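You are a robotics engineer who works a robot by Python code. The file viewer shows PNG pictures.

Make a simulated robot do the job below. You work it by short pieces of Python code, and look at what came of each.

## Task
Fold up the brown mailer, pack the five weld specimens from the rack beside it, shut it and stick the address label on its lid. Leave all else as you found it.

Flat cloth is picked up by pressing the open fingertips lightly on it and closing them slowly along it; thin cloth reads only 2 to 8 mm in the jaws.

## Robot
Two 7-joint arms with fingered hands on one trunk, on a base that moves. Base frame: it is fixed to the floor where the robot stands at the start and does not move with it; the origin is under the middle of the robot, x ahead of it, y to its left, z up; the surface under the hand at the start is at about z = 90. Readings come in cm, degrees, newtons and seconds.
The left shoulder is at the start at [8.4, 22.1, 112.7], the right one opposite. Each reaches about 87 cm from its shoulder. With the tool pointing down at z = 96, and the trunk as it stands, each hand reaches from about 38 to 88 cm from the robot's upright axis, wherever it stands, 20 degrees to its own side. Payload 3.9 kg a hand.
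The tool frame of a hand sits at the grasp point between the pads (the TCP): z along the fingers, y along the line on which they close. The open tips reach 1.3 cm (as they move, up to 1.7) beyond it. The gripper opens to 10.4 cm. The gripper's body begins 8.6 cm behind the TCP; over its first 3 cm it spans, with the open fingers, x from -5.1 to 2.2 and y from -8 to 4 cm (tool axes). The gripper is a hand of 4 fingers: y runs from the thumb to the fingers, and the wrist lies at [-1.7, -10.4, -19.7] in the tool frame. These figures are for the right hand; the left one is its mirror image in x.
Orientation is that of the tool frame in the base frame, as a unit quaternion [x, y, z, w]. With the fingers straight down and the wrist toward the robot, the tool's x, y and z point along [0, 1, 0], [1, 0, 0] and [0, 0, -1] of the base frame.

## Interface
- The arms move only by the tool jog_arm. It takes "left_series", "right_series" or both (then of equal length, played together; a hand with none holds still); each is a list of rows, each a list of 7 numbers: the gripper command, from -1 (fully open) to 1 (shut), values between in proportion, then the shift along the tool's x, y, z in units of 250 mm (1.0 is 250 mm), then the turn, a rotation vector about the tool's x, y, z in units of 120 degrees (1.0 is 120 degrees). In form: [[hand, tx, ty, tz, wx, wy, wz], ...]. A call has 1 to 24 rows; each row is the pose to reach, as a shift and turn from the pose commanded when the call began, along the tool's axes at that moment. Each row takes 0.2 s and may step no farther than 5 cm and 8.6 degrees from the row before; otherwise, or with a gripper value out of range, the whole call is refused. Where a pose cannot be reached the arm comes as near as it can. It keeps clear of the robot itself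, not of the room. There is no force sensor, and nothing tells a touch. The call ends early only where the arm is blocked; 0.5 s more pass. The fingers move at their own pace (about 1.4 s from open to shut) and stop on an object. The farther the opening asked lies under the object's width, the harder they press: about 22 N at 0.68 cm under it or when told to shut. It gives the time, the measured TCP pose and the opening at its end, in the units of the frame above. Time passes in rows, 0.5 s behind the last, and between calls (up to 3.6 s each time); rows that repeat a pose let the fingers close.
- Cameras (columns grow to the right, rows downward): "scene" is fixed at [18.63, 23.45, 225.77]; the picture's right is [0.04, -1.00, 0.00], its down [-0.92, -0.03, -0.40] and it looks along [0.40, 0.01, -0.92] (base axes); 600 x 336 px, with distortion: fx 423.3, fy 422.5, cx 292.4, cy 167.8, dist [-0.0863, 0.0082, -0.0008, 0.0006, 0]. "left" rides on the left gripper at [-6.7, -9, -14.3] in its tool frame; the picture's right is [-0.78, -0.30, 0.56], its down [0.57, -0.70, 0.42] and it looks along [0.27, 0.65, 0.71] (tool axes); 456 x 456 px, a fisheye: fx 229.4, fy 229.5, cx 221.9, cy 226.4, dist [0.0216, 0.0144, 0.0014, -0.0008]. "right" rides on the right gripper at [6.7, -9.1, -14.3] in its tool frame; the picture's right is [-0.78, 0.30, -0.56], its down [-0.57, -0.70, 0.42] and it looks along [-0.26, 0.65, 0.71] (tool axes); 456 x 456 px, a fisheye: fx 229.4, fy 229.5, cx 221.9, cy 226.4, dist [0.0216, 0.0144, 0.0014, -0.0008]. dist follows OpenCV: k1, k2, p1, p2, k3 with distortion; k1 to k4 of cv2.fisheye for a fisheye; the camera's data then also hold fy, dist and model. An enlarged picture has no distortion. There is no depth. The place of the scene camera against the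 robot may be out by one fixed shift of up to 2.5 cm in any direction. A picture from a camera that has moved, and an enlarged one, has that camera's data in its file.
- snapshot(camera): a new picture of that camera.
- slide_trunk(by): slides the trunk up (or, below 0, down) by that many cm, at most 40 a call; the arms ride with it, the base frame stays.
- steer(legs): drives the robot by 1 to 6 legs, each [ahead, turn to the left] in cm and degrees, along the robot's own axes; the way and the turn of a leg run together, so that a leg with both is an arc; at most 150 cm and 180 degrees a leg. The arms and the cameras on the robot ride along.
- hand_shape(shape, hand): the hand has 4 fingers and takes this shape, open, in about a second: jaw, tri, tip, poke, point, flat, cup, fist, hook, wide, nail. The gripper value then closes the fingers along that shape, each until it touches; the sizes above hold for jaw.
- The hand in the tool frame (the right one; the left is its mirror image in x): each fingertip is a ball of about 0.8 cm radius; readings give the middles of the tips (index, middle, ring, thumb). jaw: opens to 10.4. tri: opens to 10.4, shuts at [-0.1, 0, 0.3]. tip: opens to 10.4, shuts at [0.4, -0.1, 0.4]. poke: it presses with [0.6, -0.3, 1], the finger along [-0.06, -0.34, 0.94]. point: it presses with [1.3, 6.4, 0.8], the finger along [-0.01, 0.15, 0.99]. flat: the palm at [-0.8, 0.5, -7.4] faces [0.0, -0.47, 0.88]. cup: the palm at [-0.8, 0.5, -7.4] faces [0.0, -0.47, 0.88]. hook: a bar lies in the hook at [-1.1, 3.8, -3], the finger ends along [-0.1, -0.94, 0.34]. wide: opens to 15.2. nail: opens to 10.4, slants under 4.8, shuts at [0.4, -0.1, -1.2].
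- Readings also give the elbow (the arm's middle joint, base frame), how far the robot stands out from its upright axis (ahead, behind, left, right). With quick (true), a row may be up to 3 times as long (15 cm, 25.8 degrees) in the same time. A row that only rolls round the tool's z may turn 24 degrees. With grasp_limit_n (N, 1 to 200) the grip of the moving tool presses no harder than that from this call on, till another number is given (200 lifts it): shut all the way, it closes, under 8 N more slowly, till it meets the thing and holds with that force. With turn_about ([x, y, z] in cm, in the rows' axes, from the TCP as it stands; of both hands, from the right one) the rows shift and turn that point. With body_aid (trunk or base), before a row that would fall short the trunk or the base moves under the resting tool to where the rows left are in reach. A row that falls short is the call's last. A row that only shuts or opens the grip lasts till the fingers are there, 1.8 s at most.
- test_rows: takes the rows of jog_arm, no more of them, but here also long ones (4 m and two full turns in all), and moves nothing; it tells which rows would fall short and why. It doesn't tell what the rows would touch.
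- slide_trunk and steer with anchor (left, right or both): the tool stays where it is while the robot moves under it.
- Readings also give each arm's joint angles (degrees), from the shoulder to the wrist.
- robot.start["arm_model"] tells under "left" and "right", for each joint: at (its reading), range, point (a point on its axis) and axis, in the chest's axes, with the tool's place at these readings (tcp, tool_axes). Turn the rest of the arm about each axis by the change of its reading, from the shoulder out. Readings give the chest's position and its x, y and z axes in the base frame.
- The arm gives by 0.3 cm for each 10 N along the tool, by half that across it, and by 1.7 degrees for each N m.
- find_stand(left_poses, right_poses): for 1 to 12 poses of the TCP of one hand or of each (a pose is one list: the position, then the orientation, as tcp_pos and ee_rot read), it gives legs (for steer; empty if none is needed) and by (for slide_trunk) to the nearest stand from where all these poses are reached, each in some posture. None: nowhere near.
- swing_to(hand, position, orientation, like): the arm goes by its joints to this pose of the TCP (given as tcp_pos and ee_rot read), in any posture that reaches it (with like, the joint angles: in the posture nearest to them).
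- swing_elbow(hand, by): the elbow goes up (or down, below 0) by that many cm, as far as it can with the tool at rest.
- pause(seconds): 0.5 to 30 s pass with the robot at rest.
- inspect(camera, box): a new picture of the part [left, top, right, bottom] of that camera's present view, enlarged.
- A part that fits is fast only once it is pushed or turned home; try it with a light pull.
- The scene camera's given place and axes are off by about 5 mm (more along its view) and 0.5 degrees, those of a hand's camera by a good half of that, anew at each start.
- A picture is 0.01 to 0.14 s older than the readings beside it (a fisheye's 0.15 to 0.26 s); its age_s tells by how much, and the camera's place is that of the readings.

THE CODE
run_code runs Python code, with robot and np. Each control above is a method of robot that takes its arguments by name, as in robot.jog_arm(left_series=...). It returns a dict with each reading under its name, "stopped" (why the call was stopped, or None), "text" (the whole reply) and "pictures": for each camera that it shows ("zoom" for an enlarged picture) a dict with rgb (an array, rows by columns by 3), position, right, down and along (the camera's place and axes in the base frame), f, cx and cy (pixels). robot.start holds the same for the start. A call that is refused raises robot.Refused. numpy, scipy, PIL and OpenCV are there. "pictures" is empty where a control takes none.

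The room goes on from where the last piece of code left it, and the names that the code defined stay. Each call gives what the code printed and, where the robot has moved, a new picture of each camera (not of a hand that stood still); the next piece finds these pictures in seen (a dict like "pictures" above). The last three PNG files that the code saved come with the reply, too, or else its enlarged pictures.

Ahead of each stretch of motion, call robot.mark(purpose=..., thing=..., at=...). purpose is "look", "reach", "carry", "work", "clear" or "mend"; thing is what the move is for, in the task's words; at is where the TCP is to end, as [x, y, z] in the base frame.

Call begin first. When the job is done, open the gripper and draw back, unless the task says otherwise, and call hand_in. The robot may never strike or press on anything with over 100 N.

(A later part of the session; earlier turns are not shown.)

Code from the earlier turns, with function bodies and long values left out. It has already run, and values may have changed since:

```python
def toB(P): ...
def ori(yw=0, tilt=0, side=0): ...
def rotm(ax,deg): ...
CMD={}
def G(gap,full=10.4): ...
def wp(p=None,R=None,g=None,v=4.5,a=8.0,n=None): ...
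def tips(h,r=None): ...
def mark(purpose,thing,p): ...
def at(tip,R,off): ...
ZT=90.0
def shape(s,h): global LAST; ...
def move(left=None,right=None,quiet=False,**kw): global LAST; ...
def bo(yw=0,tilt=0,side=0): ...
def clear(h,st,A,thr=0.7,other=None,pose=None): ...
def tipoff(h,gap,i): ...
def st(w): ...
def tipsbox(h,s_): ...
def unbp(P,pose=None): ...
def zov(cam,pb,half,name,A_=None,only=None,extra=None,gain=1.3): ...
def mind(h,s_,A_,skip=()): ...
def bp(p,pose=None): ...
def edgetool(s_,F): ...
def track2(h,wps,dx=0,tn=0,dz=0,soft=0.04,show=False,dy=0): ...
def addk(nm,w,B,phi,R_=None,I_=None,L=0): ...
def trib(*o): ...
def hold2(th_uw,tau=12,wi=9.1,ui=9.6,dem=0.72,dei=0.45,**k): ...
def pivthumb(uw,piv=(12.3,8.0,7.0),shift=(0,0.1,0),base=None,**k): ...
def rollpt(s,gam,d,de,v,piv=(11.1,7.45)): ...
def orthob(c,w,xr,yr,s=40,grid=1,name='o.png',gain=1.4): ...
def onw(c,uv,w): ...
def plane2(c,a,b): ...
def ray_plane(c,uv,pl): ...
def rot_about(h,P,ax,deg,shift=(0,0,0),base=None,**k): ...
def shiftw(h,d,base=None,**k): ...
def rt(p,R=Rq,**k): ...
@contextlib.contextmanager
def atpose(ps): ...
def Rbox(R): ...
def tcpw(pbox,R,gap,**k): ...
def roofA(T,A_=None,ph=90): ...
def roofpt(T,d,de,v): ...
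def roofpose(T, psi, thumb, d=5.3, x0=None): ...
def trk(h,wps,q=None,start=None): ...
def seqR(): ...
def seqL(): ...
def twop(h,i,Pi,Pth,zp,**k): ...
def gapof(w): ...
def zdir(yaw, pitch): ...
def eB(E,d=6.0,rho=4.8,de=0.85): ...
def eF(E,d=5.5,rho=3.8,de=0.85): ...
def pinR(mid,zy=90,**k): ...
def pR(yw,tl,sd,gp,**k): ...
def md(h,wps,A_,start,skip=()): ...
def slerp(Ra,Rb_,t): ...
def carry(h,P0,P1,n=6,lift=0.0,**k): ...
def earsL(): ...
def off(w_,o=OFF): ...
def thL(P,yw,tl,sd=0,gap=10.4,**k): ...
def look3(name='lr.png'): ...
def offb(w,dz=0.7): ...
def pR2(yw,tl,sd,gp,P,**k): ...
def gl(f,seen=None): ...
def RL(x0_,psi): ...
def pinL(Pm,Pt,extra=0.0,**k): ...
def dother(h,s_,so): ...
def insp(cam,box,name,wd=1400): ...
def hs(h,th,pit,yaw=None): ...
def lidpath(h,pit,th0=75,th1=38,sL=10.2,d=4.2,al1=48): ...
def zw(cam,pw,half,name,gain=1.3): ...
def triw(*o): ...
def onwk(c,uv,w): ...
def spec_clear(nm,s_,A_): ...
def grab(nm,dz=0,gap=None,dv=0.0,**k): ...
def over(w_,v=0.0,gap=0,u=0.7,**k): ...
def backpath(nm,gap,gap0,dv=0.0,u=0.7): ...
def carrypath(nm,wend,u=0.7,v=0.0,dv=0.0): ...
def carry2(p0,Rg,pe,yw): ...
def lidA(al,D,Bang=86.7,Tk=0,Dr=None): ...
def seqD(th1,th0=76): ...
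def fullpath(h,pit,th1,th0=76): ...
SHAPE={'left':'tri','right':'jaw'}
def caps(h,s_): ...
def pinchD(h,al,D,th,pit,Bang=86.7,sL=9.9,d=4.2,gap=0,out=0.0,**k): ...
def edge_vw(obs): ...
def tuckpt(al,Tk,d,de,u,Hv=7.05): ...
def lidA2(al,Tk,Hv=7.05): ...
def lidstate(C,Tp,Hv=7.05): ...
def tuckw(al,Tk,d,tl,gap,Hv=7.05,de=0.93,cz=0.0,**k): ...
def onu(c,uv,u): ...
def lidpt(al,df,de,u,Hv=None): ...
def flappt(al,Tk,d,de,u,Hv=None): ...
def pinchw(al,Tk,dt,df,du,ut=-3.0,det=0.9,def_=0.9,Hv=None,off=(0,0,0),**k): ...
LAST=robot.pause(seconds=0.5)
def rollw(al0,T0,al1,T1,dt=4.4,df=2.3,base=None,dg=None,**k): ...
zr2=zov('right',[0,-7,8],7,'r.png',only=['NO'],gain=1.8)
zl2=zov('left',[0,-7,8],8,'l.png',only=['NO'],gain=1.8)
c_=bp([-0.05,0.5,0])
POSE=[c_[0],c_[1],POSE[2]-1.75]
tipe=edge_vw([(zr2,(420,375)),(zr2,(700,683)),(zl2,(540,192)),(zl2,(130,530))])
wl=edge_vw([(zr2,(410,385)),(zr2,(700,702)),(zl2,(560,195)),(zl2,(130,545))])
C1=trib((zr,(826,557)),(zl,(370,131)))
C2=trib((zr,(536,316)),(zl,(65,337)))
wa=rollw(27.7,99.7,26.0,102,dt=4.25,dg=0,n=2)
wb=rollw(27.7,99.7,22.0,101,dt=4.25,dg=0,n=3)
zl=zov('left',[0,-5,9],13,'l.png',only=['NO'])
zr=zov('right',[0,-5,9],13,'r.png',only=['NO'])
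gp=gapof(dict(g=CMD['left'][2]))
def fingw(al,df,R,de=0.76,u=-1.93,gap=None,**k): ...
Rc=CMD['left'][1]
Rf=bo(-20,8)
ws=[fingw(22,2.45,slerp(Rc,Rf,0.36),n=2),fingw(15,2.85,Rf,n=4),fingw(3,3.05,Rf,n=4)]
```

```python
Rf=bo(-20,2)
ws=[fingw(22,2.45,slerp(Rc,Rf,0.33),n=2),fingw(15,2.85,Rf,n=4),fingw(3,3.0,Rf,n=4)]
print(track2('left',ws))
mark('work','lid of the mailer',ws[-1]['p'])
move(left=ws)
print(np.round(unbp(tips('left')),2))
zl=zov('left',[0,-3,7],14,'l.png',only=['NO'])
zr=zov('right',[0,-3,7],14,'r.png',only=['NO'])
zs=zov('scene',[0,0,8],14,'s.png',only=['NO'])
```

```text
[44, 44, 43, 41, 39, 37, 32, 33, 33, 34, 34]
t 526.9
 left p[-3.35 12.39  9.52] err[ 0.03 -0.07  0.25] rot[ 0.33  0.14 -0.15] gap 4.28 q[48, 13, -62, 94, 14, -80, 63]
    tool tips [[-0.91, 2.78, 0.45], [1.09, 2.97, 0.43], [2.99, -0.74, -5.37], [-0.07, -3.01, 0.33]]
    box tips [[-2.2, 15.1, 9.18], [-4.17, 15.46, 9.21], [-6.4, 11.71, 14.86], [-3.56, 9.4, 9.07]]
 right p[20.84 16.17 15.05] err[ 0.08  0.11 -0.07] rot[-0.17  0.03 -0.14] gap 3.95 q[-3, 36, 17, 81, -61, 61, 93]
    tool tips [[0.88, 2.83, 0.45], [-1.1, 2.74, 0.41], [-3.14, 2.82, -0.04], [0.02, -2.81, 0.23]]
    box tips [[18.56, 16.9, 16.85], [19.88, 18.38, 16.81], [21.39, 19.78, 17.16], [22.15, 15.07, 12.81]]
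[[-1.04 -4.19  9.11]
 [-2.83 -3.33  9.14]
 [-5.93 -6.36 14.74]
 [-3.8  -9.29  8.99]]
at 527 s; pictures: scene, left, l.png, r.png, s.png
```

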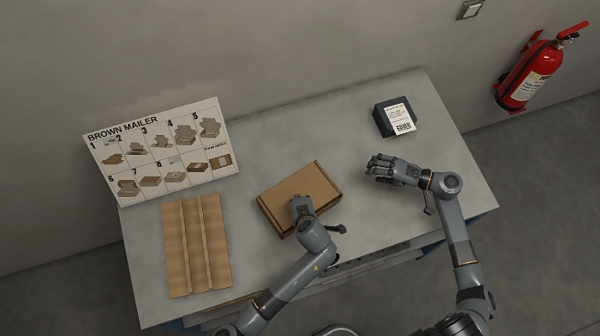

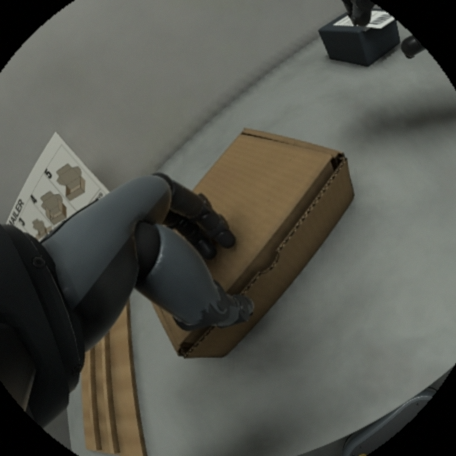

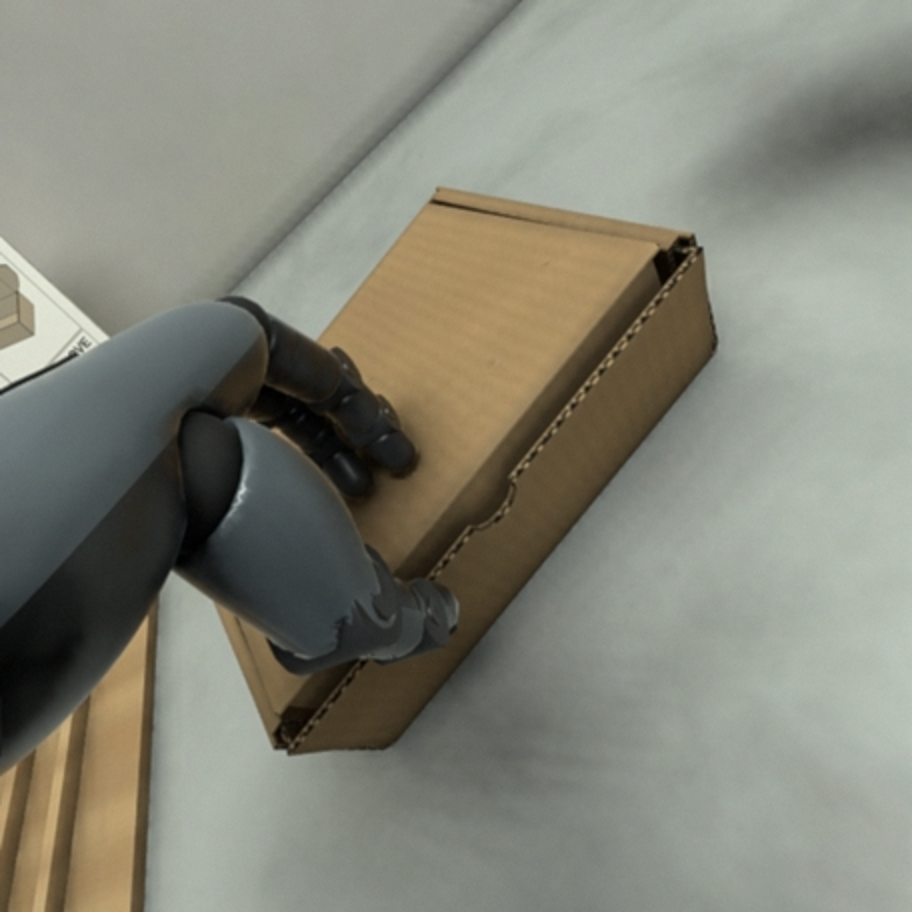

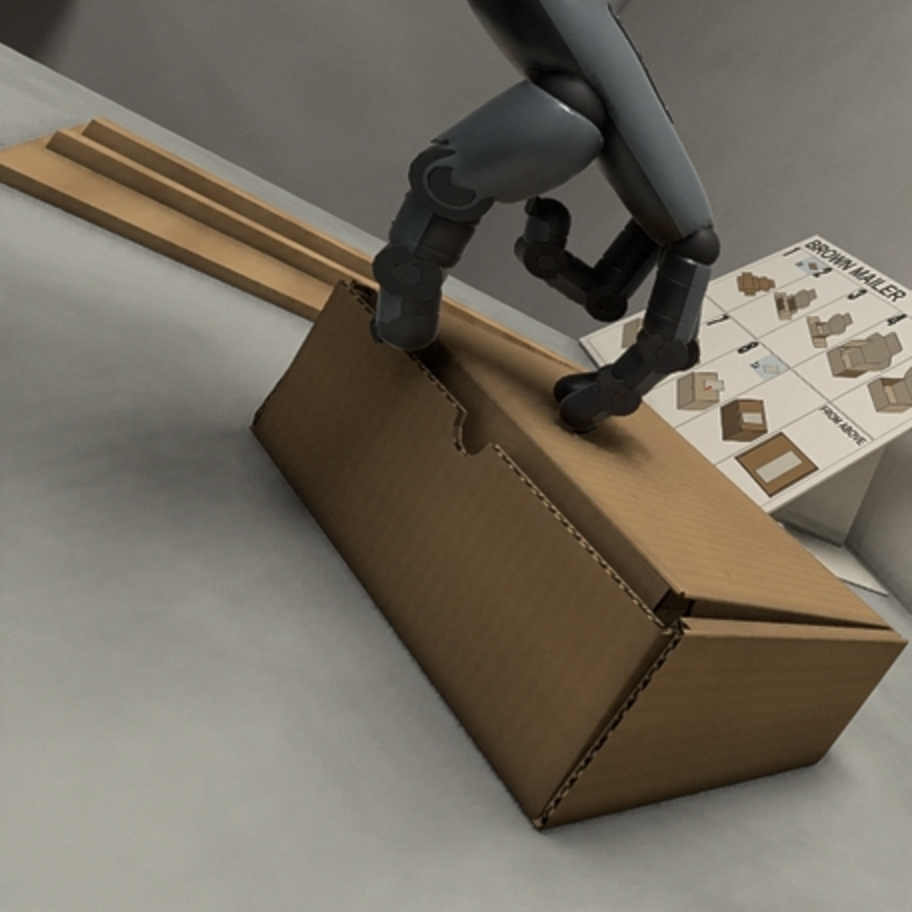

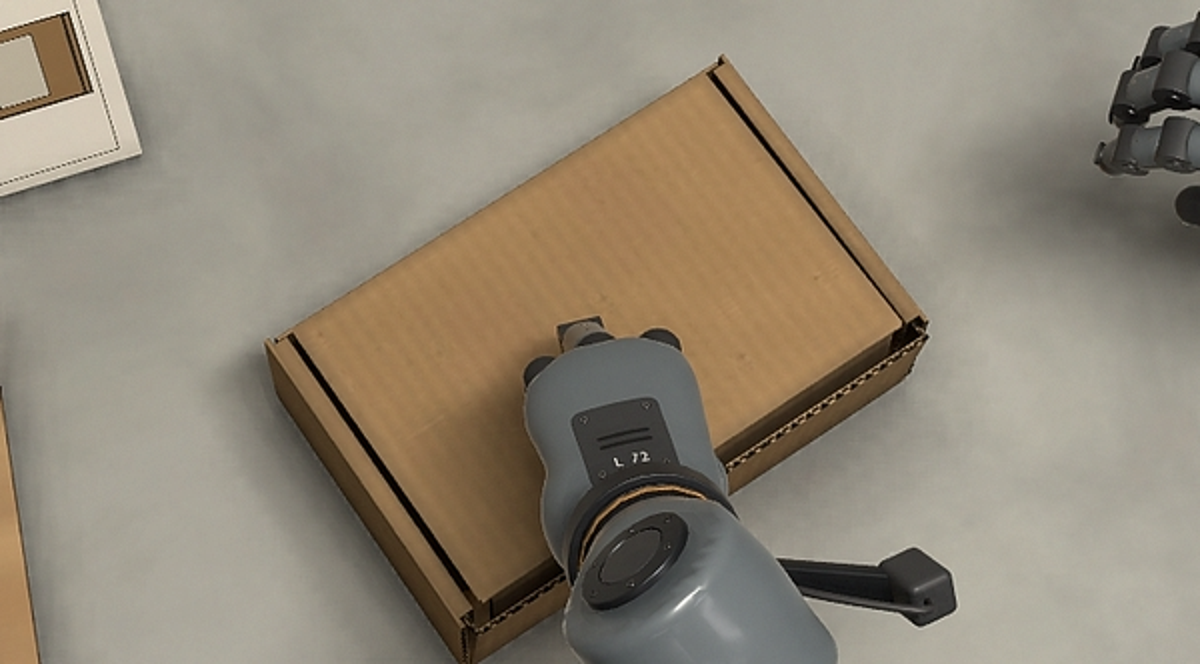

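```python
w=shiftw('left',[0,0,-1.2],n=3)
mark('work','lid of the mailer',w['p'])
move(left=[w])
print(np.round(unbp(tips('left')),2))
zl=zov('left',[0,-3,7],14,'l.png',only=['NO'])
zr=zov('right',[0,-3,7],14,'r.png',only=['NO'])
zs=zw('scene',[41,37,6],10,'s.png')
```

```text
t 527.9
 left p[-3.41 12.28  8.65] err[-0.02 -0.17  0.58] rot[ 0.64  0.07 -0.06] gap 4.31 q[48, 13, -63, 93, 13, -79, 63]
    tool tips [[-0.91, 2.78, 0.45], [1.07, 3.05, 0.32], [2.99, -0.74, -5.37], [-0.07, -3.01, 0.33]]
    box tips [[-2.25, 14.99, 8.33], [-4.2, 15.43, 8.47], [-6.46, 11.57, 13.99], [-3.6, 9.3, 8.18]]
 right p[20.8 16.  15.1] err[ 0.03 -0.06 -0.02] rot[-0.08 -0.02 -0.19] gap 3.95 q[-3, 36, 17, 81, -61, 61, 93]
    tool tips [[0.88, 2.83, 0.45], [-1.1, 2.74, 0.41], [-3.14, 2.82, -0.04], [0.02, -2.81, 0.23]]
    box tips [[18.52, 16.73, 16.9], [19.84, 18.2, 16.86], [21.35, 19.6, 17.22], [22.11, 14.89, 12.86]]
[[-1.12 -4.28  8.26]
 [-2.87 -3.36  8.4 ]
 [-6.03 -6.48 13.87]
 [-3.87 -9.38  8.12]]
at 528 s; pictures: scene, left, l.png, r.png, s.png
```

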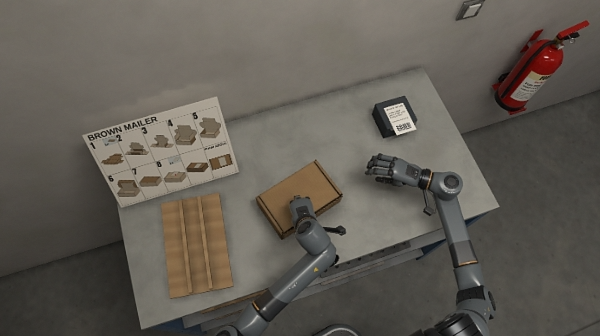

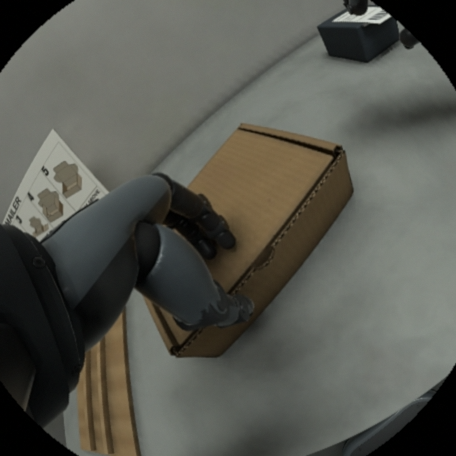

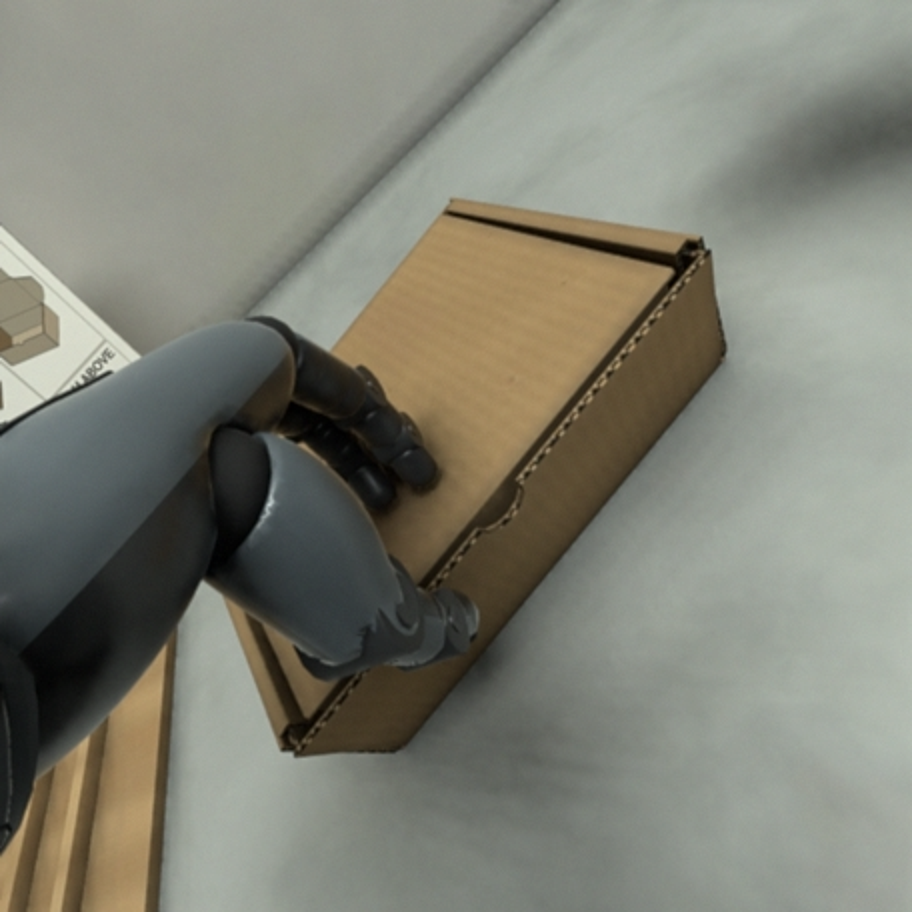

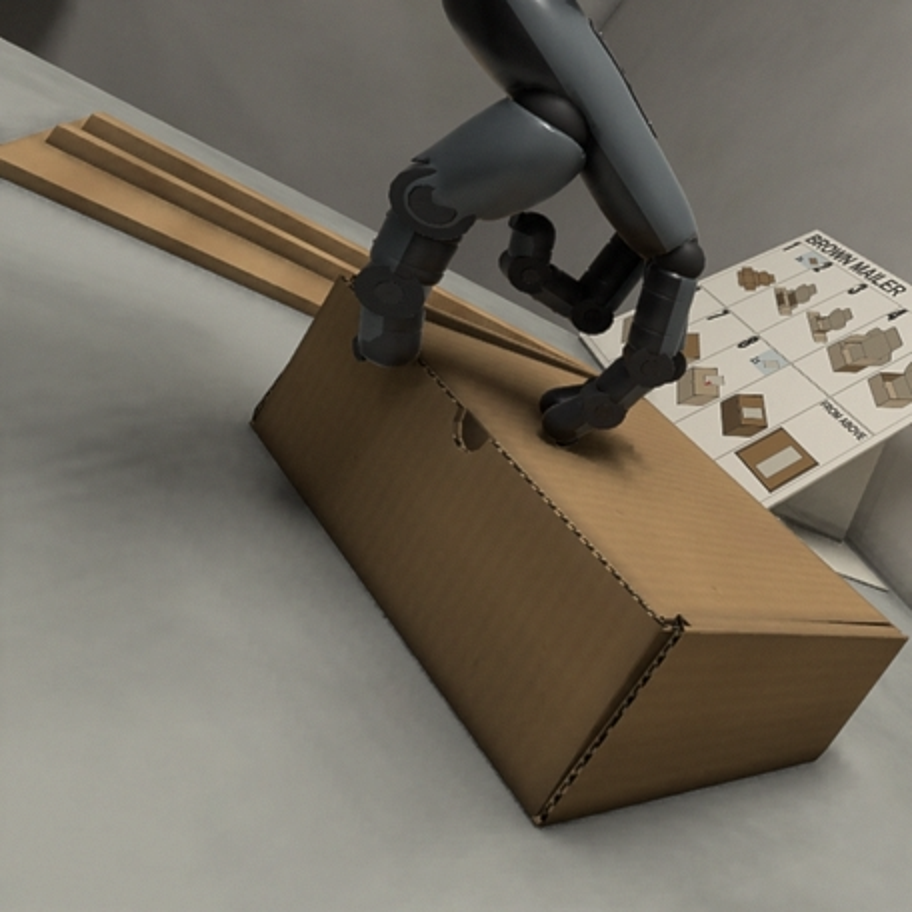

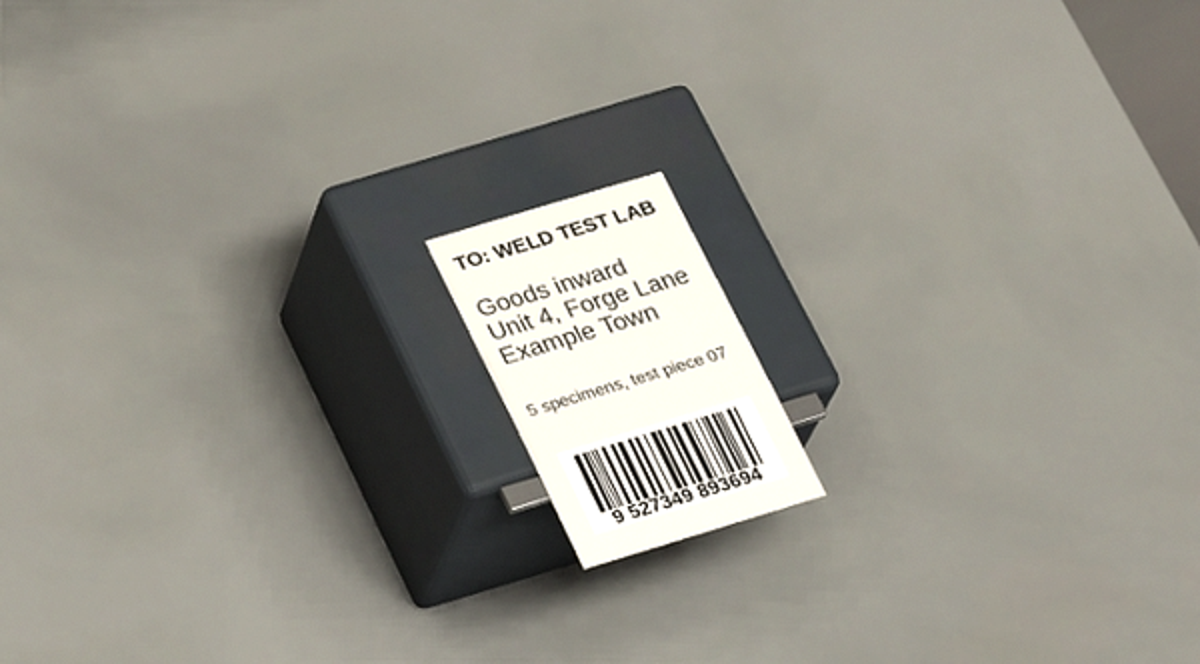

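```python
zsL=zs
zsg=insp('scene',[150,140,245,200],'s.png')
zlL=zw('left',[41,37,6],11,'l.png')
zrS=zov('right',[-12,28,6],11,'r.png',only=['NO'])
```

```text
at 528 s; pictures: s.png, l.png, r.png
```

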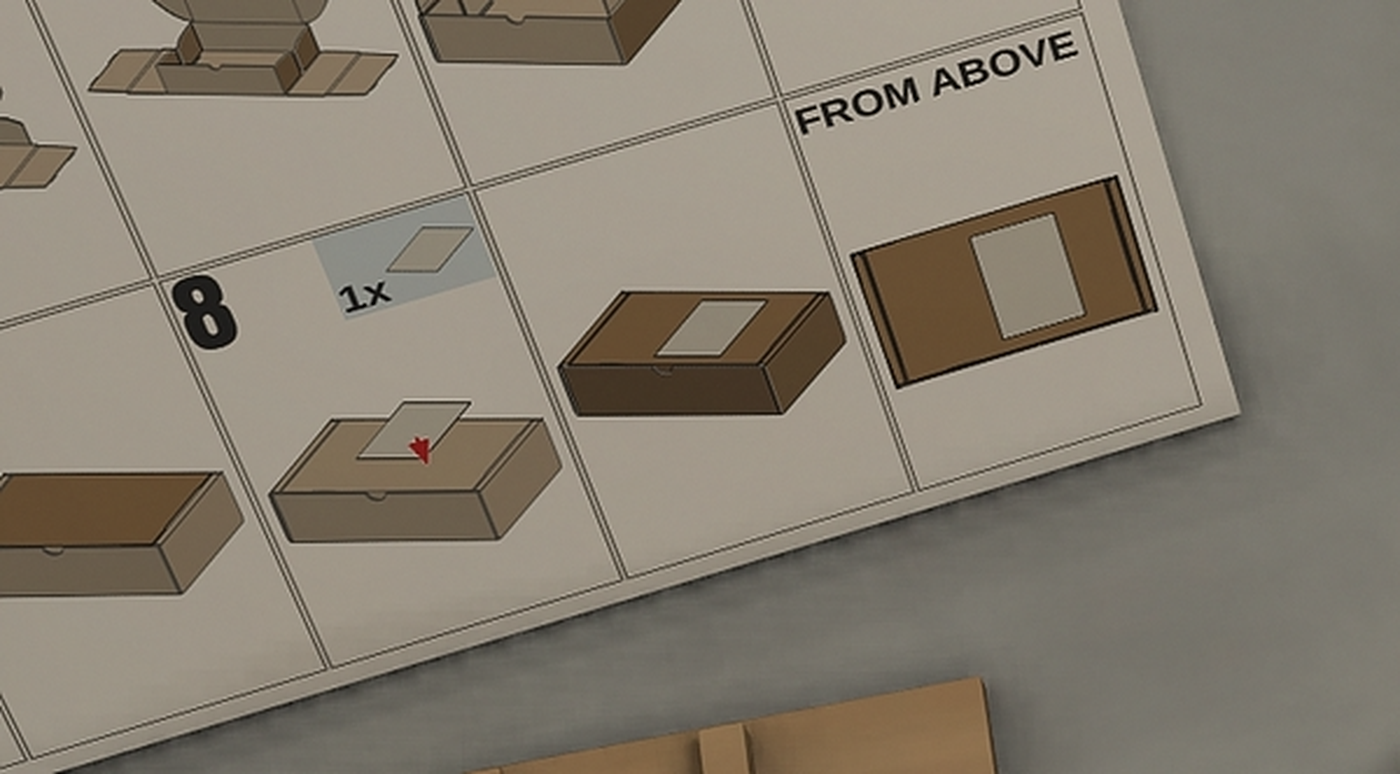

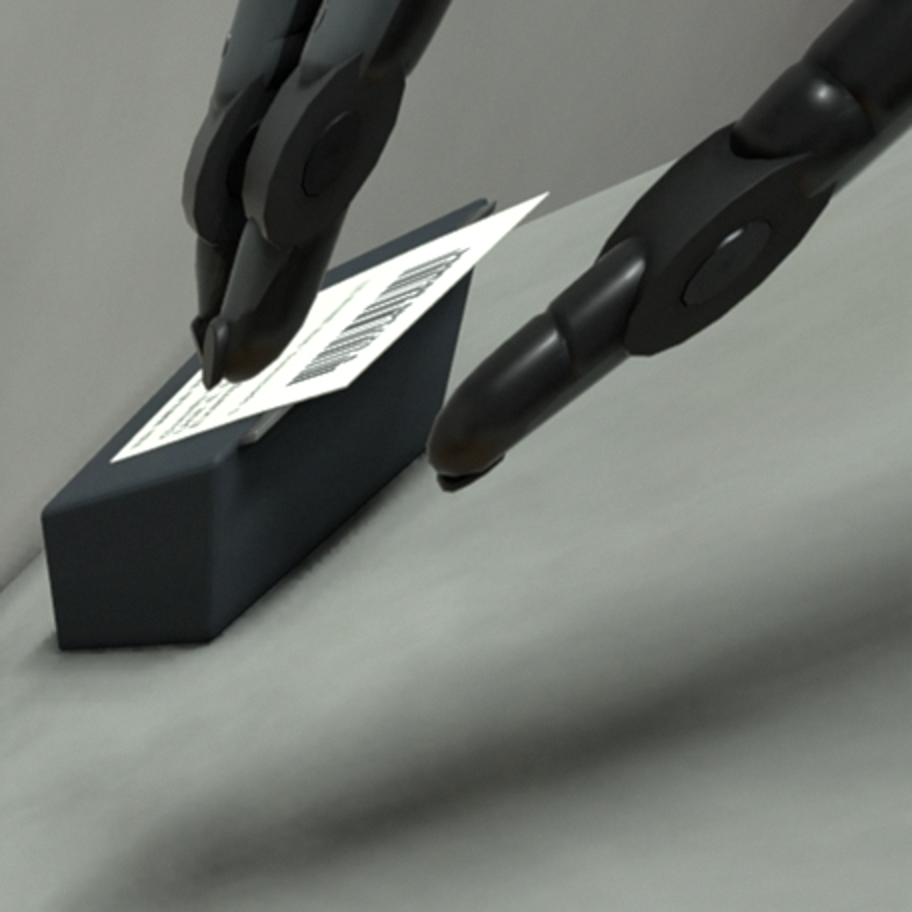

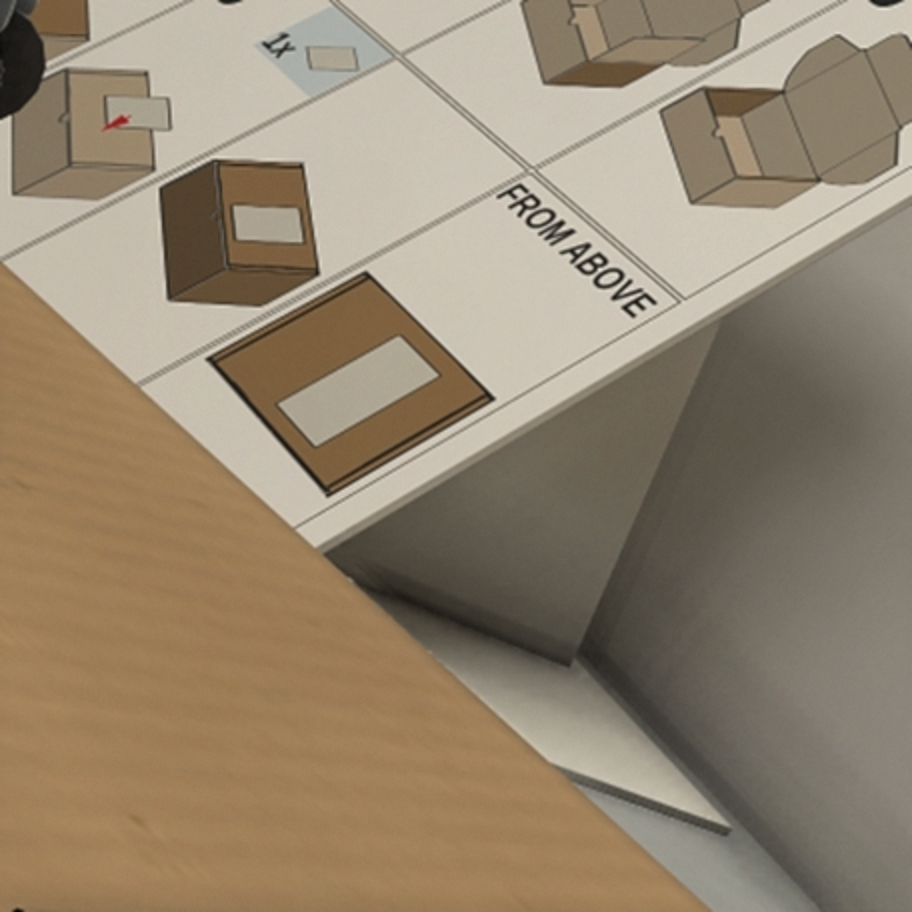

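```python
import cv2
H=cv2.getPerspectiveTransform(np.float32([(851,254),(1117,177),(1158,311),(897,388)]),np.float32([(-11.85,7.4),(11.85,7.4),(11.85,-7.4),(-11.85,-7.4)]))
L=cv2.perspectiveTransform(np.float32([[(971,237),(1054,213),(1086,315),(1003,340)]]),H)[0]; print(np.round(L,2),L.mean(0))
H=cv2.getPerspectiveTransform(np.float32([(367,272),(494,399),(328,495),(207,359)]),np.float32([(-11.85,7.4),(11.85,7.4),(11.85,-7.4),(-11.85,-7.4)]))
L=cv2.perspectiveTransform(np.float32([[(401,334),(441,375),(315,447),(276,404)]]),H)[0]; print(np.round(L,2),L.mean(0))
for n,a,b in [('label FL',(584,569),(345,388)),('label FR',(826,494),(549,192)),('label BL',(425,240),(111,461)),('bar L',(512,512),(246,444)),('bar R',(826,412),(494,207)),('disp top FL',(468,492),(210,470)),('disp bot FL',(420,607),(212,642)),('disp top BL',(325,190),(43,515)),('disp bot BL',(280,320),(59,648)),('disp top FR',(838,380),(487,200))]:
    print(n,triw((zsL,a),(zlL,b)))
```

```text
[[-1.69  5.64]
 [ 5.73  5.63]
 [ 5.72 -5.63]
 [-1.83 -5.69]] [ 1.98 -0.01]
[[-1.82  5.72]
 [ 5.67  5.69]
 [ 5.71 -5.67]
 [-1.79 -5.68]] [1.94 0.02]
label FL (array([36.8 , 29.53,  7.43]), [0.01, 0.01])
label FR (array([44.37, 29.47,  7.5 ]), [0.01, 0.01])
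label BL (array([36.88, 40.85,  7.62]), [0.04, 0.04])
bar L (array([35.56, 32.06,  7.3 ]), [0.18, 0.18])
bar R (array([45.64, 31.98,  7.31]), [0.01, 0.01])
disp top FL (array([34.76, 33.05,  7.15]), [0.08, 0.08])
disp bot FL (array([34.83, 32.9 ,  0.11]), [0.01, 0.01])
disp top BL (array([34.97, 43.62,  7.16]), [0.03, 0.03])
disp bot BL (array([34.58, 43.23,  0.52]), [0.01, 0.01])
disp top FR (array([46.44, 32.83,  7.31]), [0.01, 0.01])
at 528 s; pictures: none, as the robot has not moved
```

```python
SHAPE['right']='tri'
AC=lidA2(0,90,7.4)
for tl in [55,60,63,66,70]:
    R=ori(0,tl); wg=wp(np.array([40.6,30.3,8.0]),R,G(3))
    wpre=wp(np.array([40.6,25.5,8.3]),R,G(3))
    wpl=tcpw([1.96,-4.7,10.3],bo(0,tl),0)
    print(tl,mind('right',st(wg),AC),mind('right',st(wpl),AC),track2('right',[wpre,wg,wp(np.array([38,26,15.]),R,G(0)),tcpw([1.96,-4.7,14],bo(0,tl),0),wpl]))
R=ori(0,63)
for n,a,b,r in caps('right',[np.array([40.6,30.3,8.0]),R,G(0)]): print(n,np.round(a,1),np.round(b,1),r)
print(LAST['text'])
```

```text
55 (5.11, 'thT/table') (0.91, 'thI/T') [54, 57, 55, 52, 50, 47, 44, 42, 43, 45, 44, 47, 44, 43, 41, 40, 39, 40, 38, 36, 36, 41]
60 (3.84, 'wrist/table') (0.67, 'thI/T') [54, 56, 54, 51, 48, 45, 42, 39, 41, 43, 40, 41, 37, 34, 30, 27, 24, 20, 17, 13, 9, 3]
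63 (2.68, 'wrist/table') (0.53, 'thI/T') [54, 56, 53, 50, 46, 43, 40, 38, 40, 41, 39, 38, 34, 30, 26, 22, 19, 15, 11, 8, 4, 2]
66 (1.51, 'wrist/table') (0.39, 'thI/T') [54, 56, 52, 49, 45, 42, 39, 38, 40, 37, 38, 36, 32, 27, 23, 19, 15, 11, 8, 5, 2, 1]
70 (-0.04, 'wrist/table') (0.21, 'thI/L') [54, 55, 52, 48, 44, 41, 38, 37, 40, 32, 37, 34, 29, 25, 20, 16, 12, 8, 5, 2, 0, 1]
idxP [39.5 24.8 13.8] [39.7 29.1 12.2] 1.0
idxM [39.7 29.1 12.2] [39.8 30.5 10.2] 0.92
idxT [39.8 30.5 10.2] [39.9 31.   8.5] 0.82
palm [39.5 24.8 13.8] [39.9 19.3 10.2] 1.35
midP [41.7 25.2 14. ] [41.7 29.4 12.4] 1.0
midM [41.7 29.4 12.4] [41.7 30.7 10.2] 0.92
midT [41.7 30.7 10.2] [41.7 31.   8.5] 0.82
palm [41.7 25.2 14. ] [41.7 19.3 10.2] 1.35
palm [43.9 24.8 13.8] [43.4 19.3 10.2] 1.35
thT [40.6 27.8  6.8] [40.6 30.2  7.2] 0.84
thI [40.6 27.8  6.8] [40.5 27.8  6.8] 1.0
thM [40.5 24.3  7.6] [40.6 27.8  6.8] 0.9
thK [40.5 24.3  7.6] [40.5 24.3  7.6] 1.2
thP [40.3 20.9 10.7] [40.5 23.8  8.2] 1.3
flange [42.3 15.   8.8] [42.3 13.6  8.7] 3.6
wrist [42.3  9.4  7.9] [42.3  8.   7.7] 5.0
cam [33.7 12.7  6.2] [32.7  9.3  5.3] 1.8
camarm [34.1 12.6  6.3] [38.6 14.   7.9] 1.0
ringP [43.9 24.8 13.8] [43.8 28.2 12.8] 1.0
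ringM [43.8 28.2 12.8] [43.7 27.1 10.5] 0.92
ringT [43.7 27.1 10.5] [43.6 25.1 10. ] 0.82
clock: 527.9
left_tcp_pos: [56.84, 19.11, 98.65]
left_ee_rot: [0.602, 0.798, 0.019, 0.013]
left_finger_gap: 4.31
left_shape: tri
left_fingertips: [[-0.91, 2.78, 0.45], [1.07, 3.05, 0.32], [2.99, -0.74, -5.37], [-0.07, -3.01, 0.33]]
left_joint angles: [47.6, 13.2, -63.2, 92.9, 13.4, -79.0, 63.4]
left_elbow: [17.32, 36.9, 111.84]
right_tcp_pos: [68.99, -2.15, 105.1]
right_ee_rot: [0.145, 0.902, 0.401, 0.064]
right_finger_gap: 3.95
right_shape: jaw
right_fingertips: [[0.88, 2.83, 0.45], [-1.1, 2.74, 0.41], [-3.14, 2.82, -0.04], [0.02, -2.81, 0.23]]
right_joint angles: [-3.1, 35.8, 16.9, 81.3, -60.6, 60.9, 92.8]
right_elbow: [30.43, -28.55, 106.78]
left joints allow a turn about the tool's z of: [130.0, -60.0]
trunk travel left (down, up): [-75.2, 18.8]
robot x, y, heading: [2.67, 1.84, 30.9]
stands out: [62.4, 24.1, 30.2, 58.1]
chest position: [2.59, 1.31, 130.12]
chest axes: [[0.8583, 0.5131, 0.0007], [-0.5131, 0.8583, -0.0002], [-0.0007, -0.0001, 1.0]]
at 528 s; pictures: none, as the robot has not moved
```

```python
def plan(tl,tl2=None):
    tl2=tl if tl2 is None else tl2
    R=ori(0,tl); wg=wp(np.array([40.6,30.3,8.0]),R,G(3)); wpre=wp(np.array([40.6,25.5,8.3]),R,G(3))
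    return [wpre,wg,wp(np.array([38,26,15.]),R,G(0)),tcpw([1.96,-4.7,14],bo(0,tl2),0),tcpw([1.96,-4.7,10.3],bo(0,tl2),0),tcpw([1.96,-9,10.3],bo(0,tl2),2)]
track2('right',plan(60),show=True)
for dz in [-5,-10,-15,-20]:
    print(dz,track2('right',plan(62),dz=dz))
print(track2('right',plan(62,55)))
print([ (j['range']) for j in robot.start['arm_model']['right']['joints']] if 'joints' in robot.start['arm_model']['right'] else robot.start['arm_model']['right'].keys())
```

```text
[ -4  33  19  79 -60  57  89] 0.0
[ -3  31  22  77 -60  52  86] 0.0
[ -2  28  24  75 -59  48  82] 0.0
[ -1  25  27  72 -59  44  78] 0.0
[  2  22  30  69 -57  41  72] 0.0
[  6  19  34  65 -56  37  66] 0.0
[ 11  16  39  60 -53  35  58] 0.0
[ 16  18  39  53 -52  36  55] 0.0
[ 21  20  40  46 -51  36  51] 0.0
[ 13  17  36  61 -55  30  62] 0.0
[  6  18  33  74 -59  25  72] 0.0
[  3  14  30  81 -61  23  74] 0.0
[  0  11  26  86 -63  21  75] 0.0
[ -3   7  23  91 -65  19  75] 0.0
[ -6   4  19  96 -67  18  74] 0.0
[ -8   1  15  99 -69  16  73] 0.0
[-10  -3  11 102 -71  15  71] 0.0
[-12  -6   6 104 -72  14  68] 0.0
[-14 -10   2 105 -73  13  64] 0.0
[-16 -14  -3 106 -72  13  59] 0.0
[-16 -20   1 100 -66  19  47] 0.0
[-26 -19  -4 107 -63  21  46] 0.0
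-5 [56, 59, 57, 54, 50, 47, 43, 40, 41, 43, 42, 44, 41, 39, 36, 34, 32, 29, 27, 23, 19, 5, 6]
-10 [55, 55, 57, 58, 55, 51, 47, 43, 44, 45, 47, 52, 51, 48, 43, 38, 34, 31, 28, 26, 25, 30, 23]
-15 [52, 53, 54, 55, 56, 57, 53, 49, 50, 50, 55, 57, 51, 43, 39, 34, 29, 25, 22, 19, 18, 23, 16]
-20 [51, 51, 52, 53, 54, 55, 58, 57, 57, 57, 59, 40, 27, 31, 36, 30, 25, 21, 17, 14, 13, 16, 9]
[54, 56, 53, 50, 47, 44, 41, 38, 40, 42, 39, 39, 36, 33, 31, 30, 29, 28, 29, 33, 36, 41, 35]
dict_keys(['at', 'range', 'point', 'axis', 'slides', 'tcp', 'tool_axes'])
at 528 s; pictures: none, as the robot has not moved
```

```python
wpl=tcpw([1.96,-4.7,10.3],bo(0,55),0)
def lf(pb,R,gap=None,**k):
    gap=gp if gap is None else gap
    off=(tipoff('left',gap,0)+tipoff('left',gap,1))/2
    return wp(at(bp(pb),R,off),R,CMD['left'][2] if gap==gp else G(gap),**k)
for yw in [-30,-45,-60,-75]:
  for tl in [15,25]:
    Rl=bo(yw,tl)
    ws=[shiftw('left',[0,0,2.5]),lf([-5,2.5,14],Rl),lf([1.96,3.0,8.2],Rl)]
    print(yw,tl,track2('left',ws),dother('left',st(ws[-1]),st(wpl)),dother('left',st(ws[1]),st(wpl)),np.round(tipsbox('left',st(ws[-1]))[[0,1,3]],1).tolist())
```

```text
-30 15 [36, 34, 40, 44, 46, 44, 39, 35] (0.78, 'thP/idxM') (6.66, 'idxT/idxM') [[2.8, 2.5, 8.2], [1.1, 3.5, 8.2], [-0.8, -2.0, 6.8]]
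-30 25 [36, 34, 40, 44, 45, 45, 45, 41, 36] (0.34, 'palm/idxP') (6.66, 'idxT/idxM') [[2.8, 2.5, 8.2], [1.1, 3.5, 8.2], [-0.7, -1.7, 5.8]]
-45 15 [36, 34, 41, 45, 45, 46, 49, 44, 39] (2.5, 'palm/idxP') (6.61, 'idxT/idxM') [[2.7, 2.3, 8.2], [1.3, 3.7, 8.2], [-2.0, -1.1, 6.8]]
-45 25 [36, 34, 41, 45, 44, 44, 45, 50, 45, 40] (2.03, 'palm/idxM') (6.61, 'idxT/idxM') [[2.7, 2.3, 8.2], [1.3, 3.7, 8.2], [-1.8, -0.9, 5.8]]
-60 15 [36, 34, 40, 44, 46, 46, 47, 49, 53, 48, 43] (3.65, 'palm/idxM') (6.63, 'idxT/idxM') [[2.5, 2.1, 8.2], [1.5, 3.9, 8.2], [-3.0, 0.0, 6.8]]
-60 25 [36, 34, 41, 45, 44, 44, 45, 47, 52, 51, 46] (3.2, 'palm/idxM') (6.63, 'idxT/idxM') [[2.5, 2.1, 8.2], [1.5, 3.9, 8.2], [-2.7, 0.2, 5.8]]
-75 15 [36, 34, 40, 44, 46, 47, 48, 50, 53, 57, 52, 47, 42] (4.19, 'idxP/midM') (6.73, 'idxT/idxM') [[2.2, 2.0, 8.2], [1.7, 4.0, 8.2], [-3.6, 1.4, 6.8]]
-75 25 [36, 34, 41, 45, 45, 45, 46, 47, 50, 56, 57, 52, 46] (3.95, 'idxP/idxM') (6.73, 'idxT/idxM') [[2.2, 2.0, 8.2], [1.7, 4.0, 8.2], [-3.2, 1.5, 5.8]]
at 528 s; pictures: none, as the robot has not moved
```

```python
Rl=bo(-55,-2)
wsl=[shiftw('left',[0,0,2.0],n=2),lf([-4,2.5,14],Rl)]
print(track2('left',wsl+[lf([1.96,3.0,8.2],Rl)]),dother('left',st(lf([1.96,3.0,8.2],Rl)),st(wpl)))
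RG=ori(0,62)
wpre=wp(np.array([40.6,25.5,8.6]),RG,G(3))
wsr=[wp(np.array([35,20.5,11.5]),ori(10,58),G(3)),wpre]
print(track2('right',wsr))
mark('reach','address label',wpre['p'])
shape('tri','right'); print(CMD['right'][2],SHAPE)
move(left=wsl,right=wsr)
zl=zov('left',[0,-3,7],14,'l.png',only=['NO'])
zr=zw('right',[40.6,31,7],8,'r.png')
zs=zov('scene',[0,0,8],14,'s.png',only=['NO'])
```

```text
[36, 36, 35, 39, 42, 44, 45, 46, 40, 34] (3.72, 'thK/idxM')
[54, 56, 53, 50, 47, 44, 40, 38, 38]
tri right [[1.23, 5.79, 0.25], [-1.11, 5.84, 0.45], [-2.98, -0.79, -4.91], [-0.03, -6.05, 0.08]] 10.32 None
-1.0 {'left': 'tri', 'right': 'tri'}
t 531.7
 left p[-8.57 18.47 14.84] err[ 0.08 -0.04  0.21] rot[0.52 0.35 0.09] gap 4.22 q[60, 23, -53, 86, 52, -67, 15]
    tool tips [[-0.87, 2.86, 0.35], [1.13, 2.89, 0.39], [2.99, -0.74, -5.37], [-0.07, -3.01, 0.33]]
    box tips [[-6.08, 20.1, 14.39], [-7.59, 21.4, 14.37], [-11.18, 19.92, 20.26], [-10.46, 16.11, 14.61]]
 right p[40.74 25.4   8.51] err[ 0.14 -0.1  -0.09] rot[-0.12  0.04 -0.02] gap 3.1 q[11, 15, 40, 60, -52, 36, 56]
    tool tips [[0.94, 2.27, 0.35], [-1.19, 2.24, 0.3], [-2.99, -0.71, -5.42], [0.04, -2.32, 0.26]]
    box tips [[39.81, 26.78, 10.35], [41.93, 26.72, 10.34], [43.73, 20.29, 10.44], [40.7, 24.54, 6.34]]
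at 532 s; pictures: scene, right, left, l.png, r.png, s.png
```

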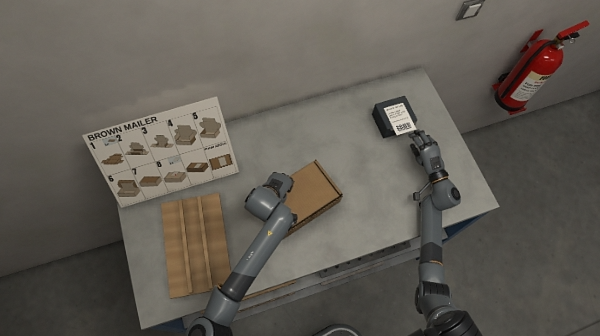

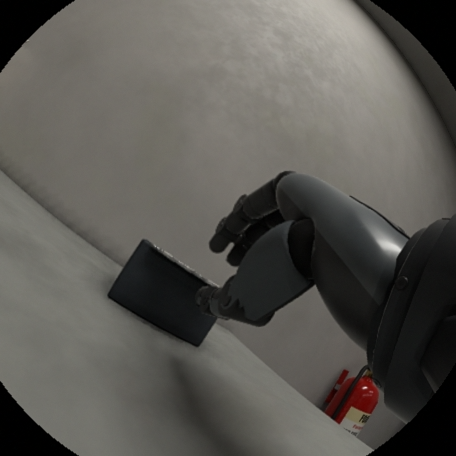

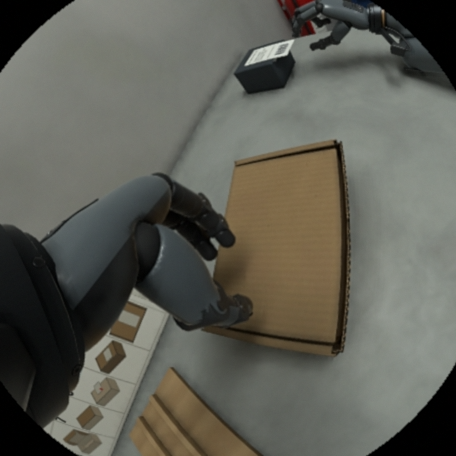

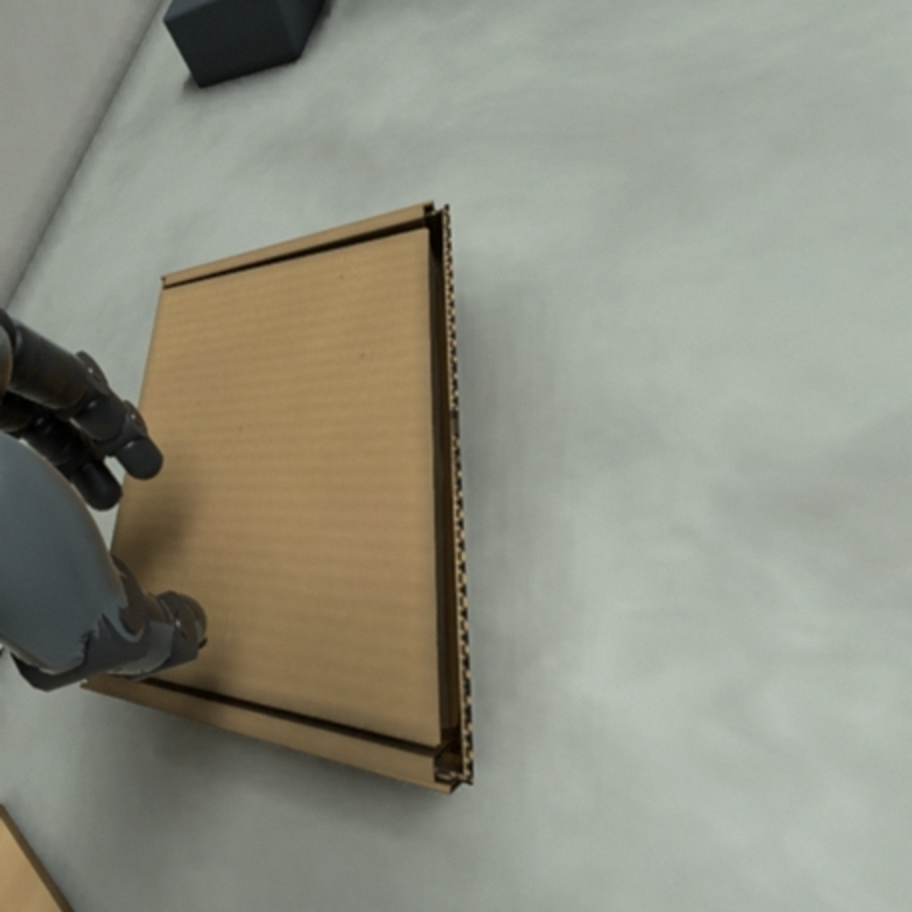

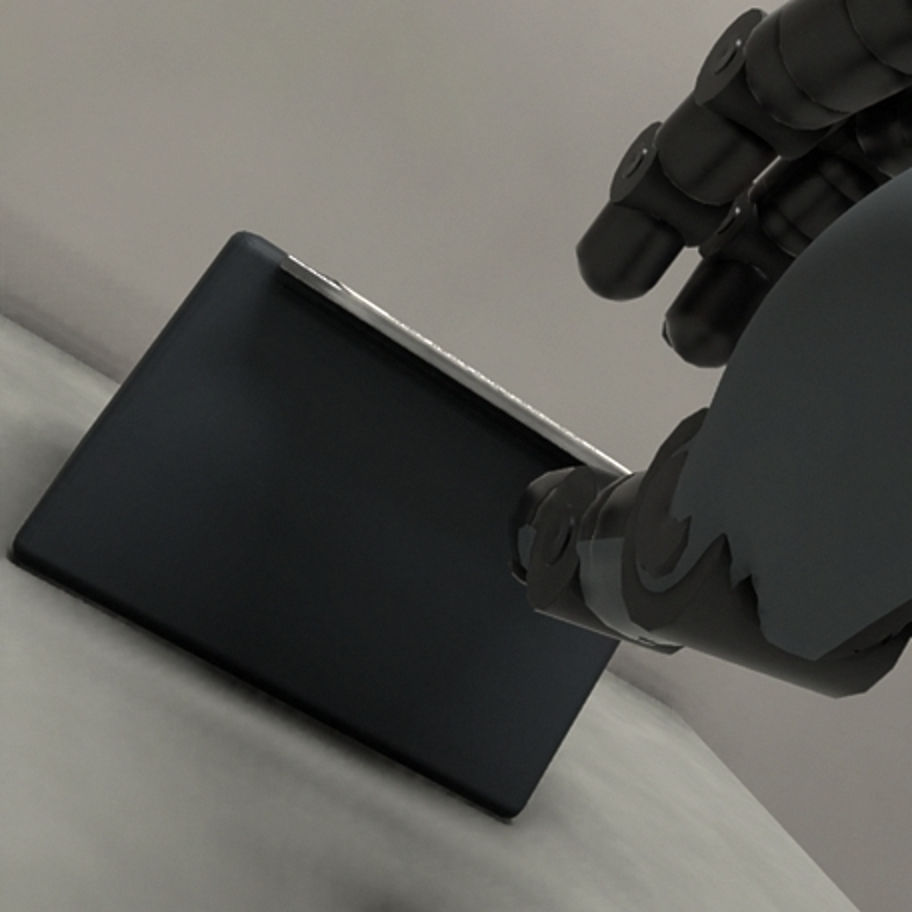

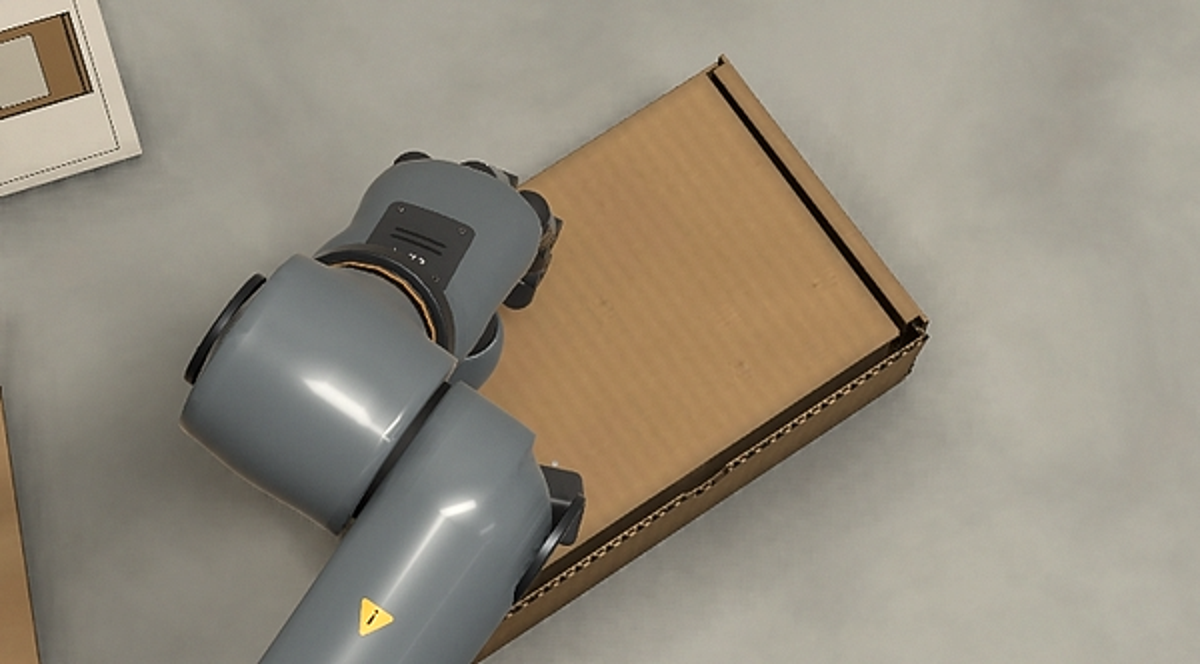

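```python
zlL=zw('left',[41,33,6],8,'l.png'); zsL=zw('scene',[41,33,6],10,'s.png')
print('bar by right cam',triw((zr,(286,259)),(zsL,(512,400))) if False else '')
print(np.round(bp(unbp(toB(zr['position'])-[0,0,ZT])),2))
```

```text
bar by right cam 
[34.22  8.64  7.27]
at 532 s; pictures: l.png, s.png
```

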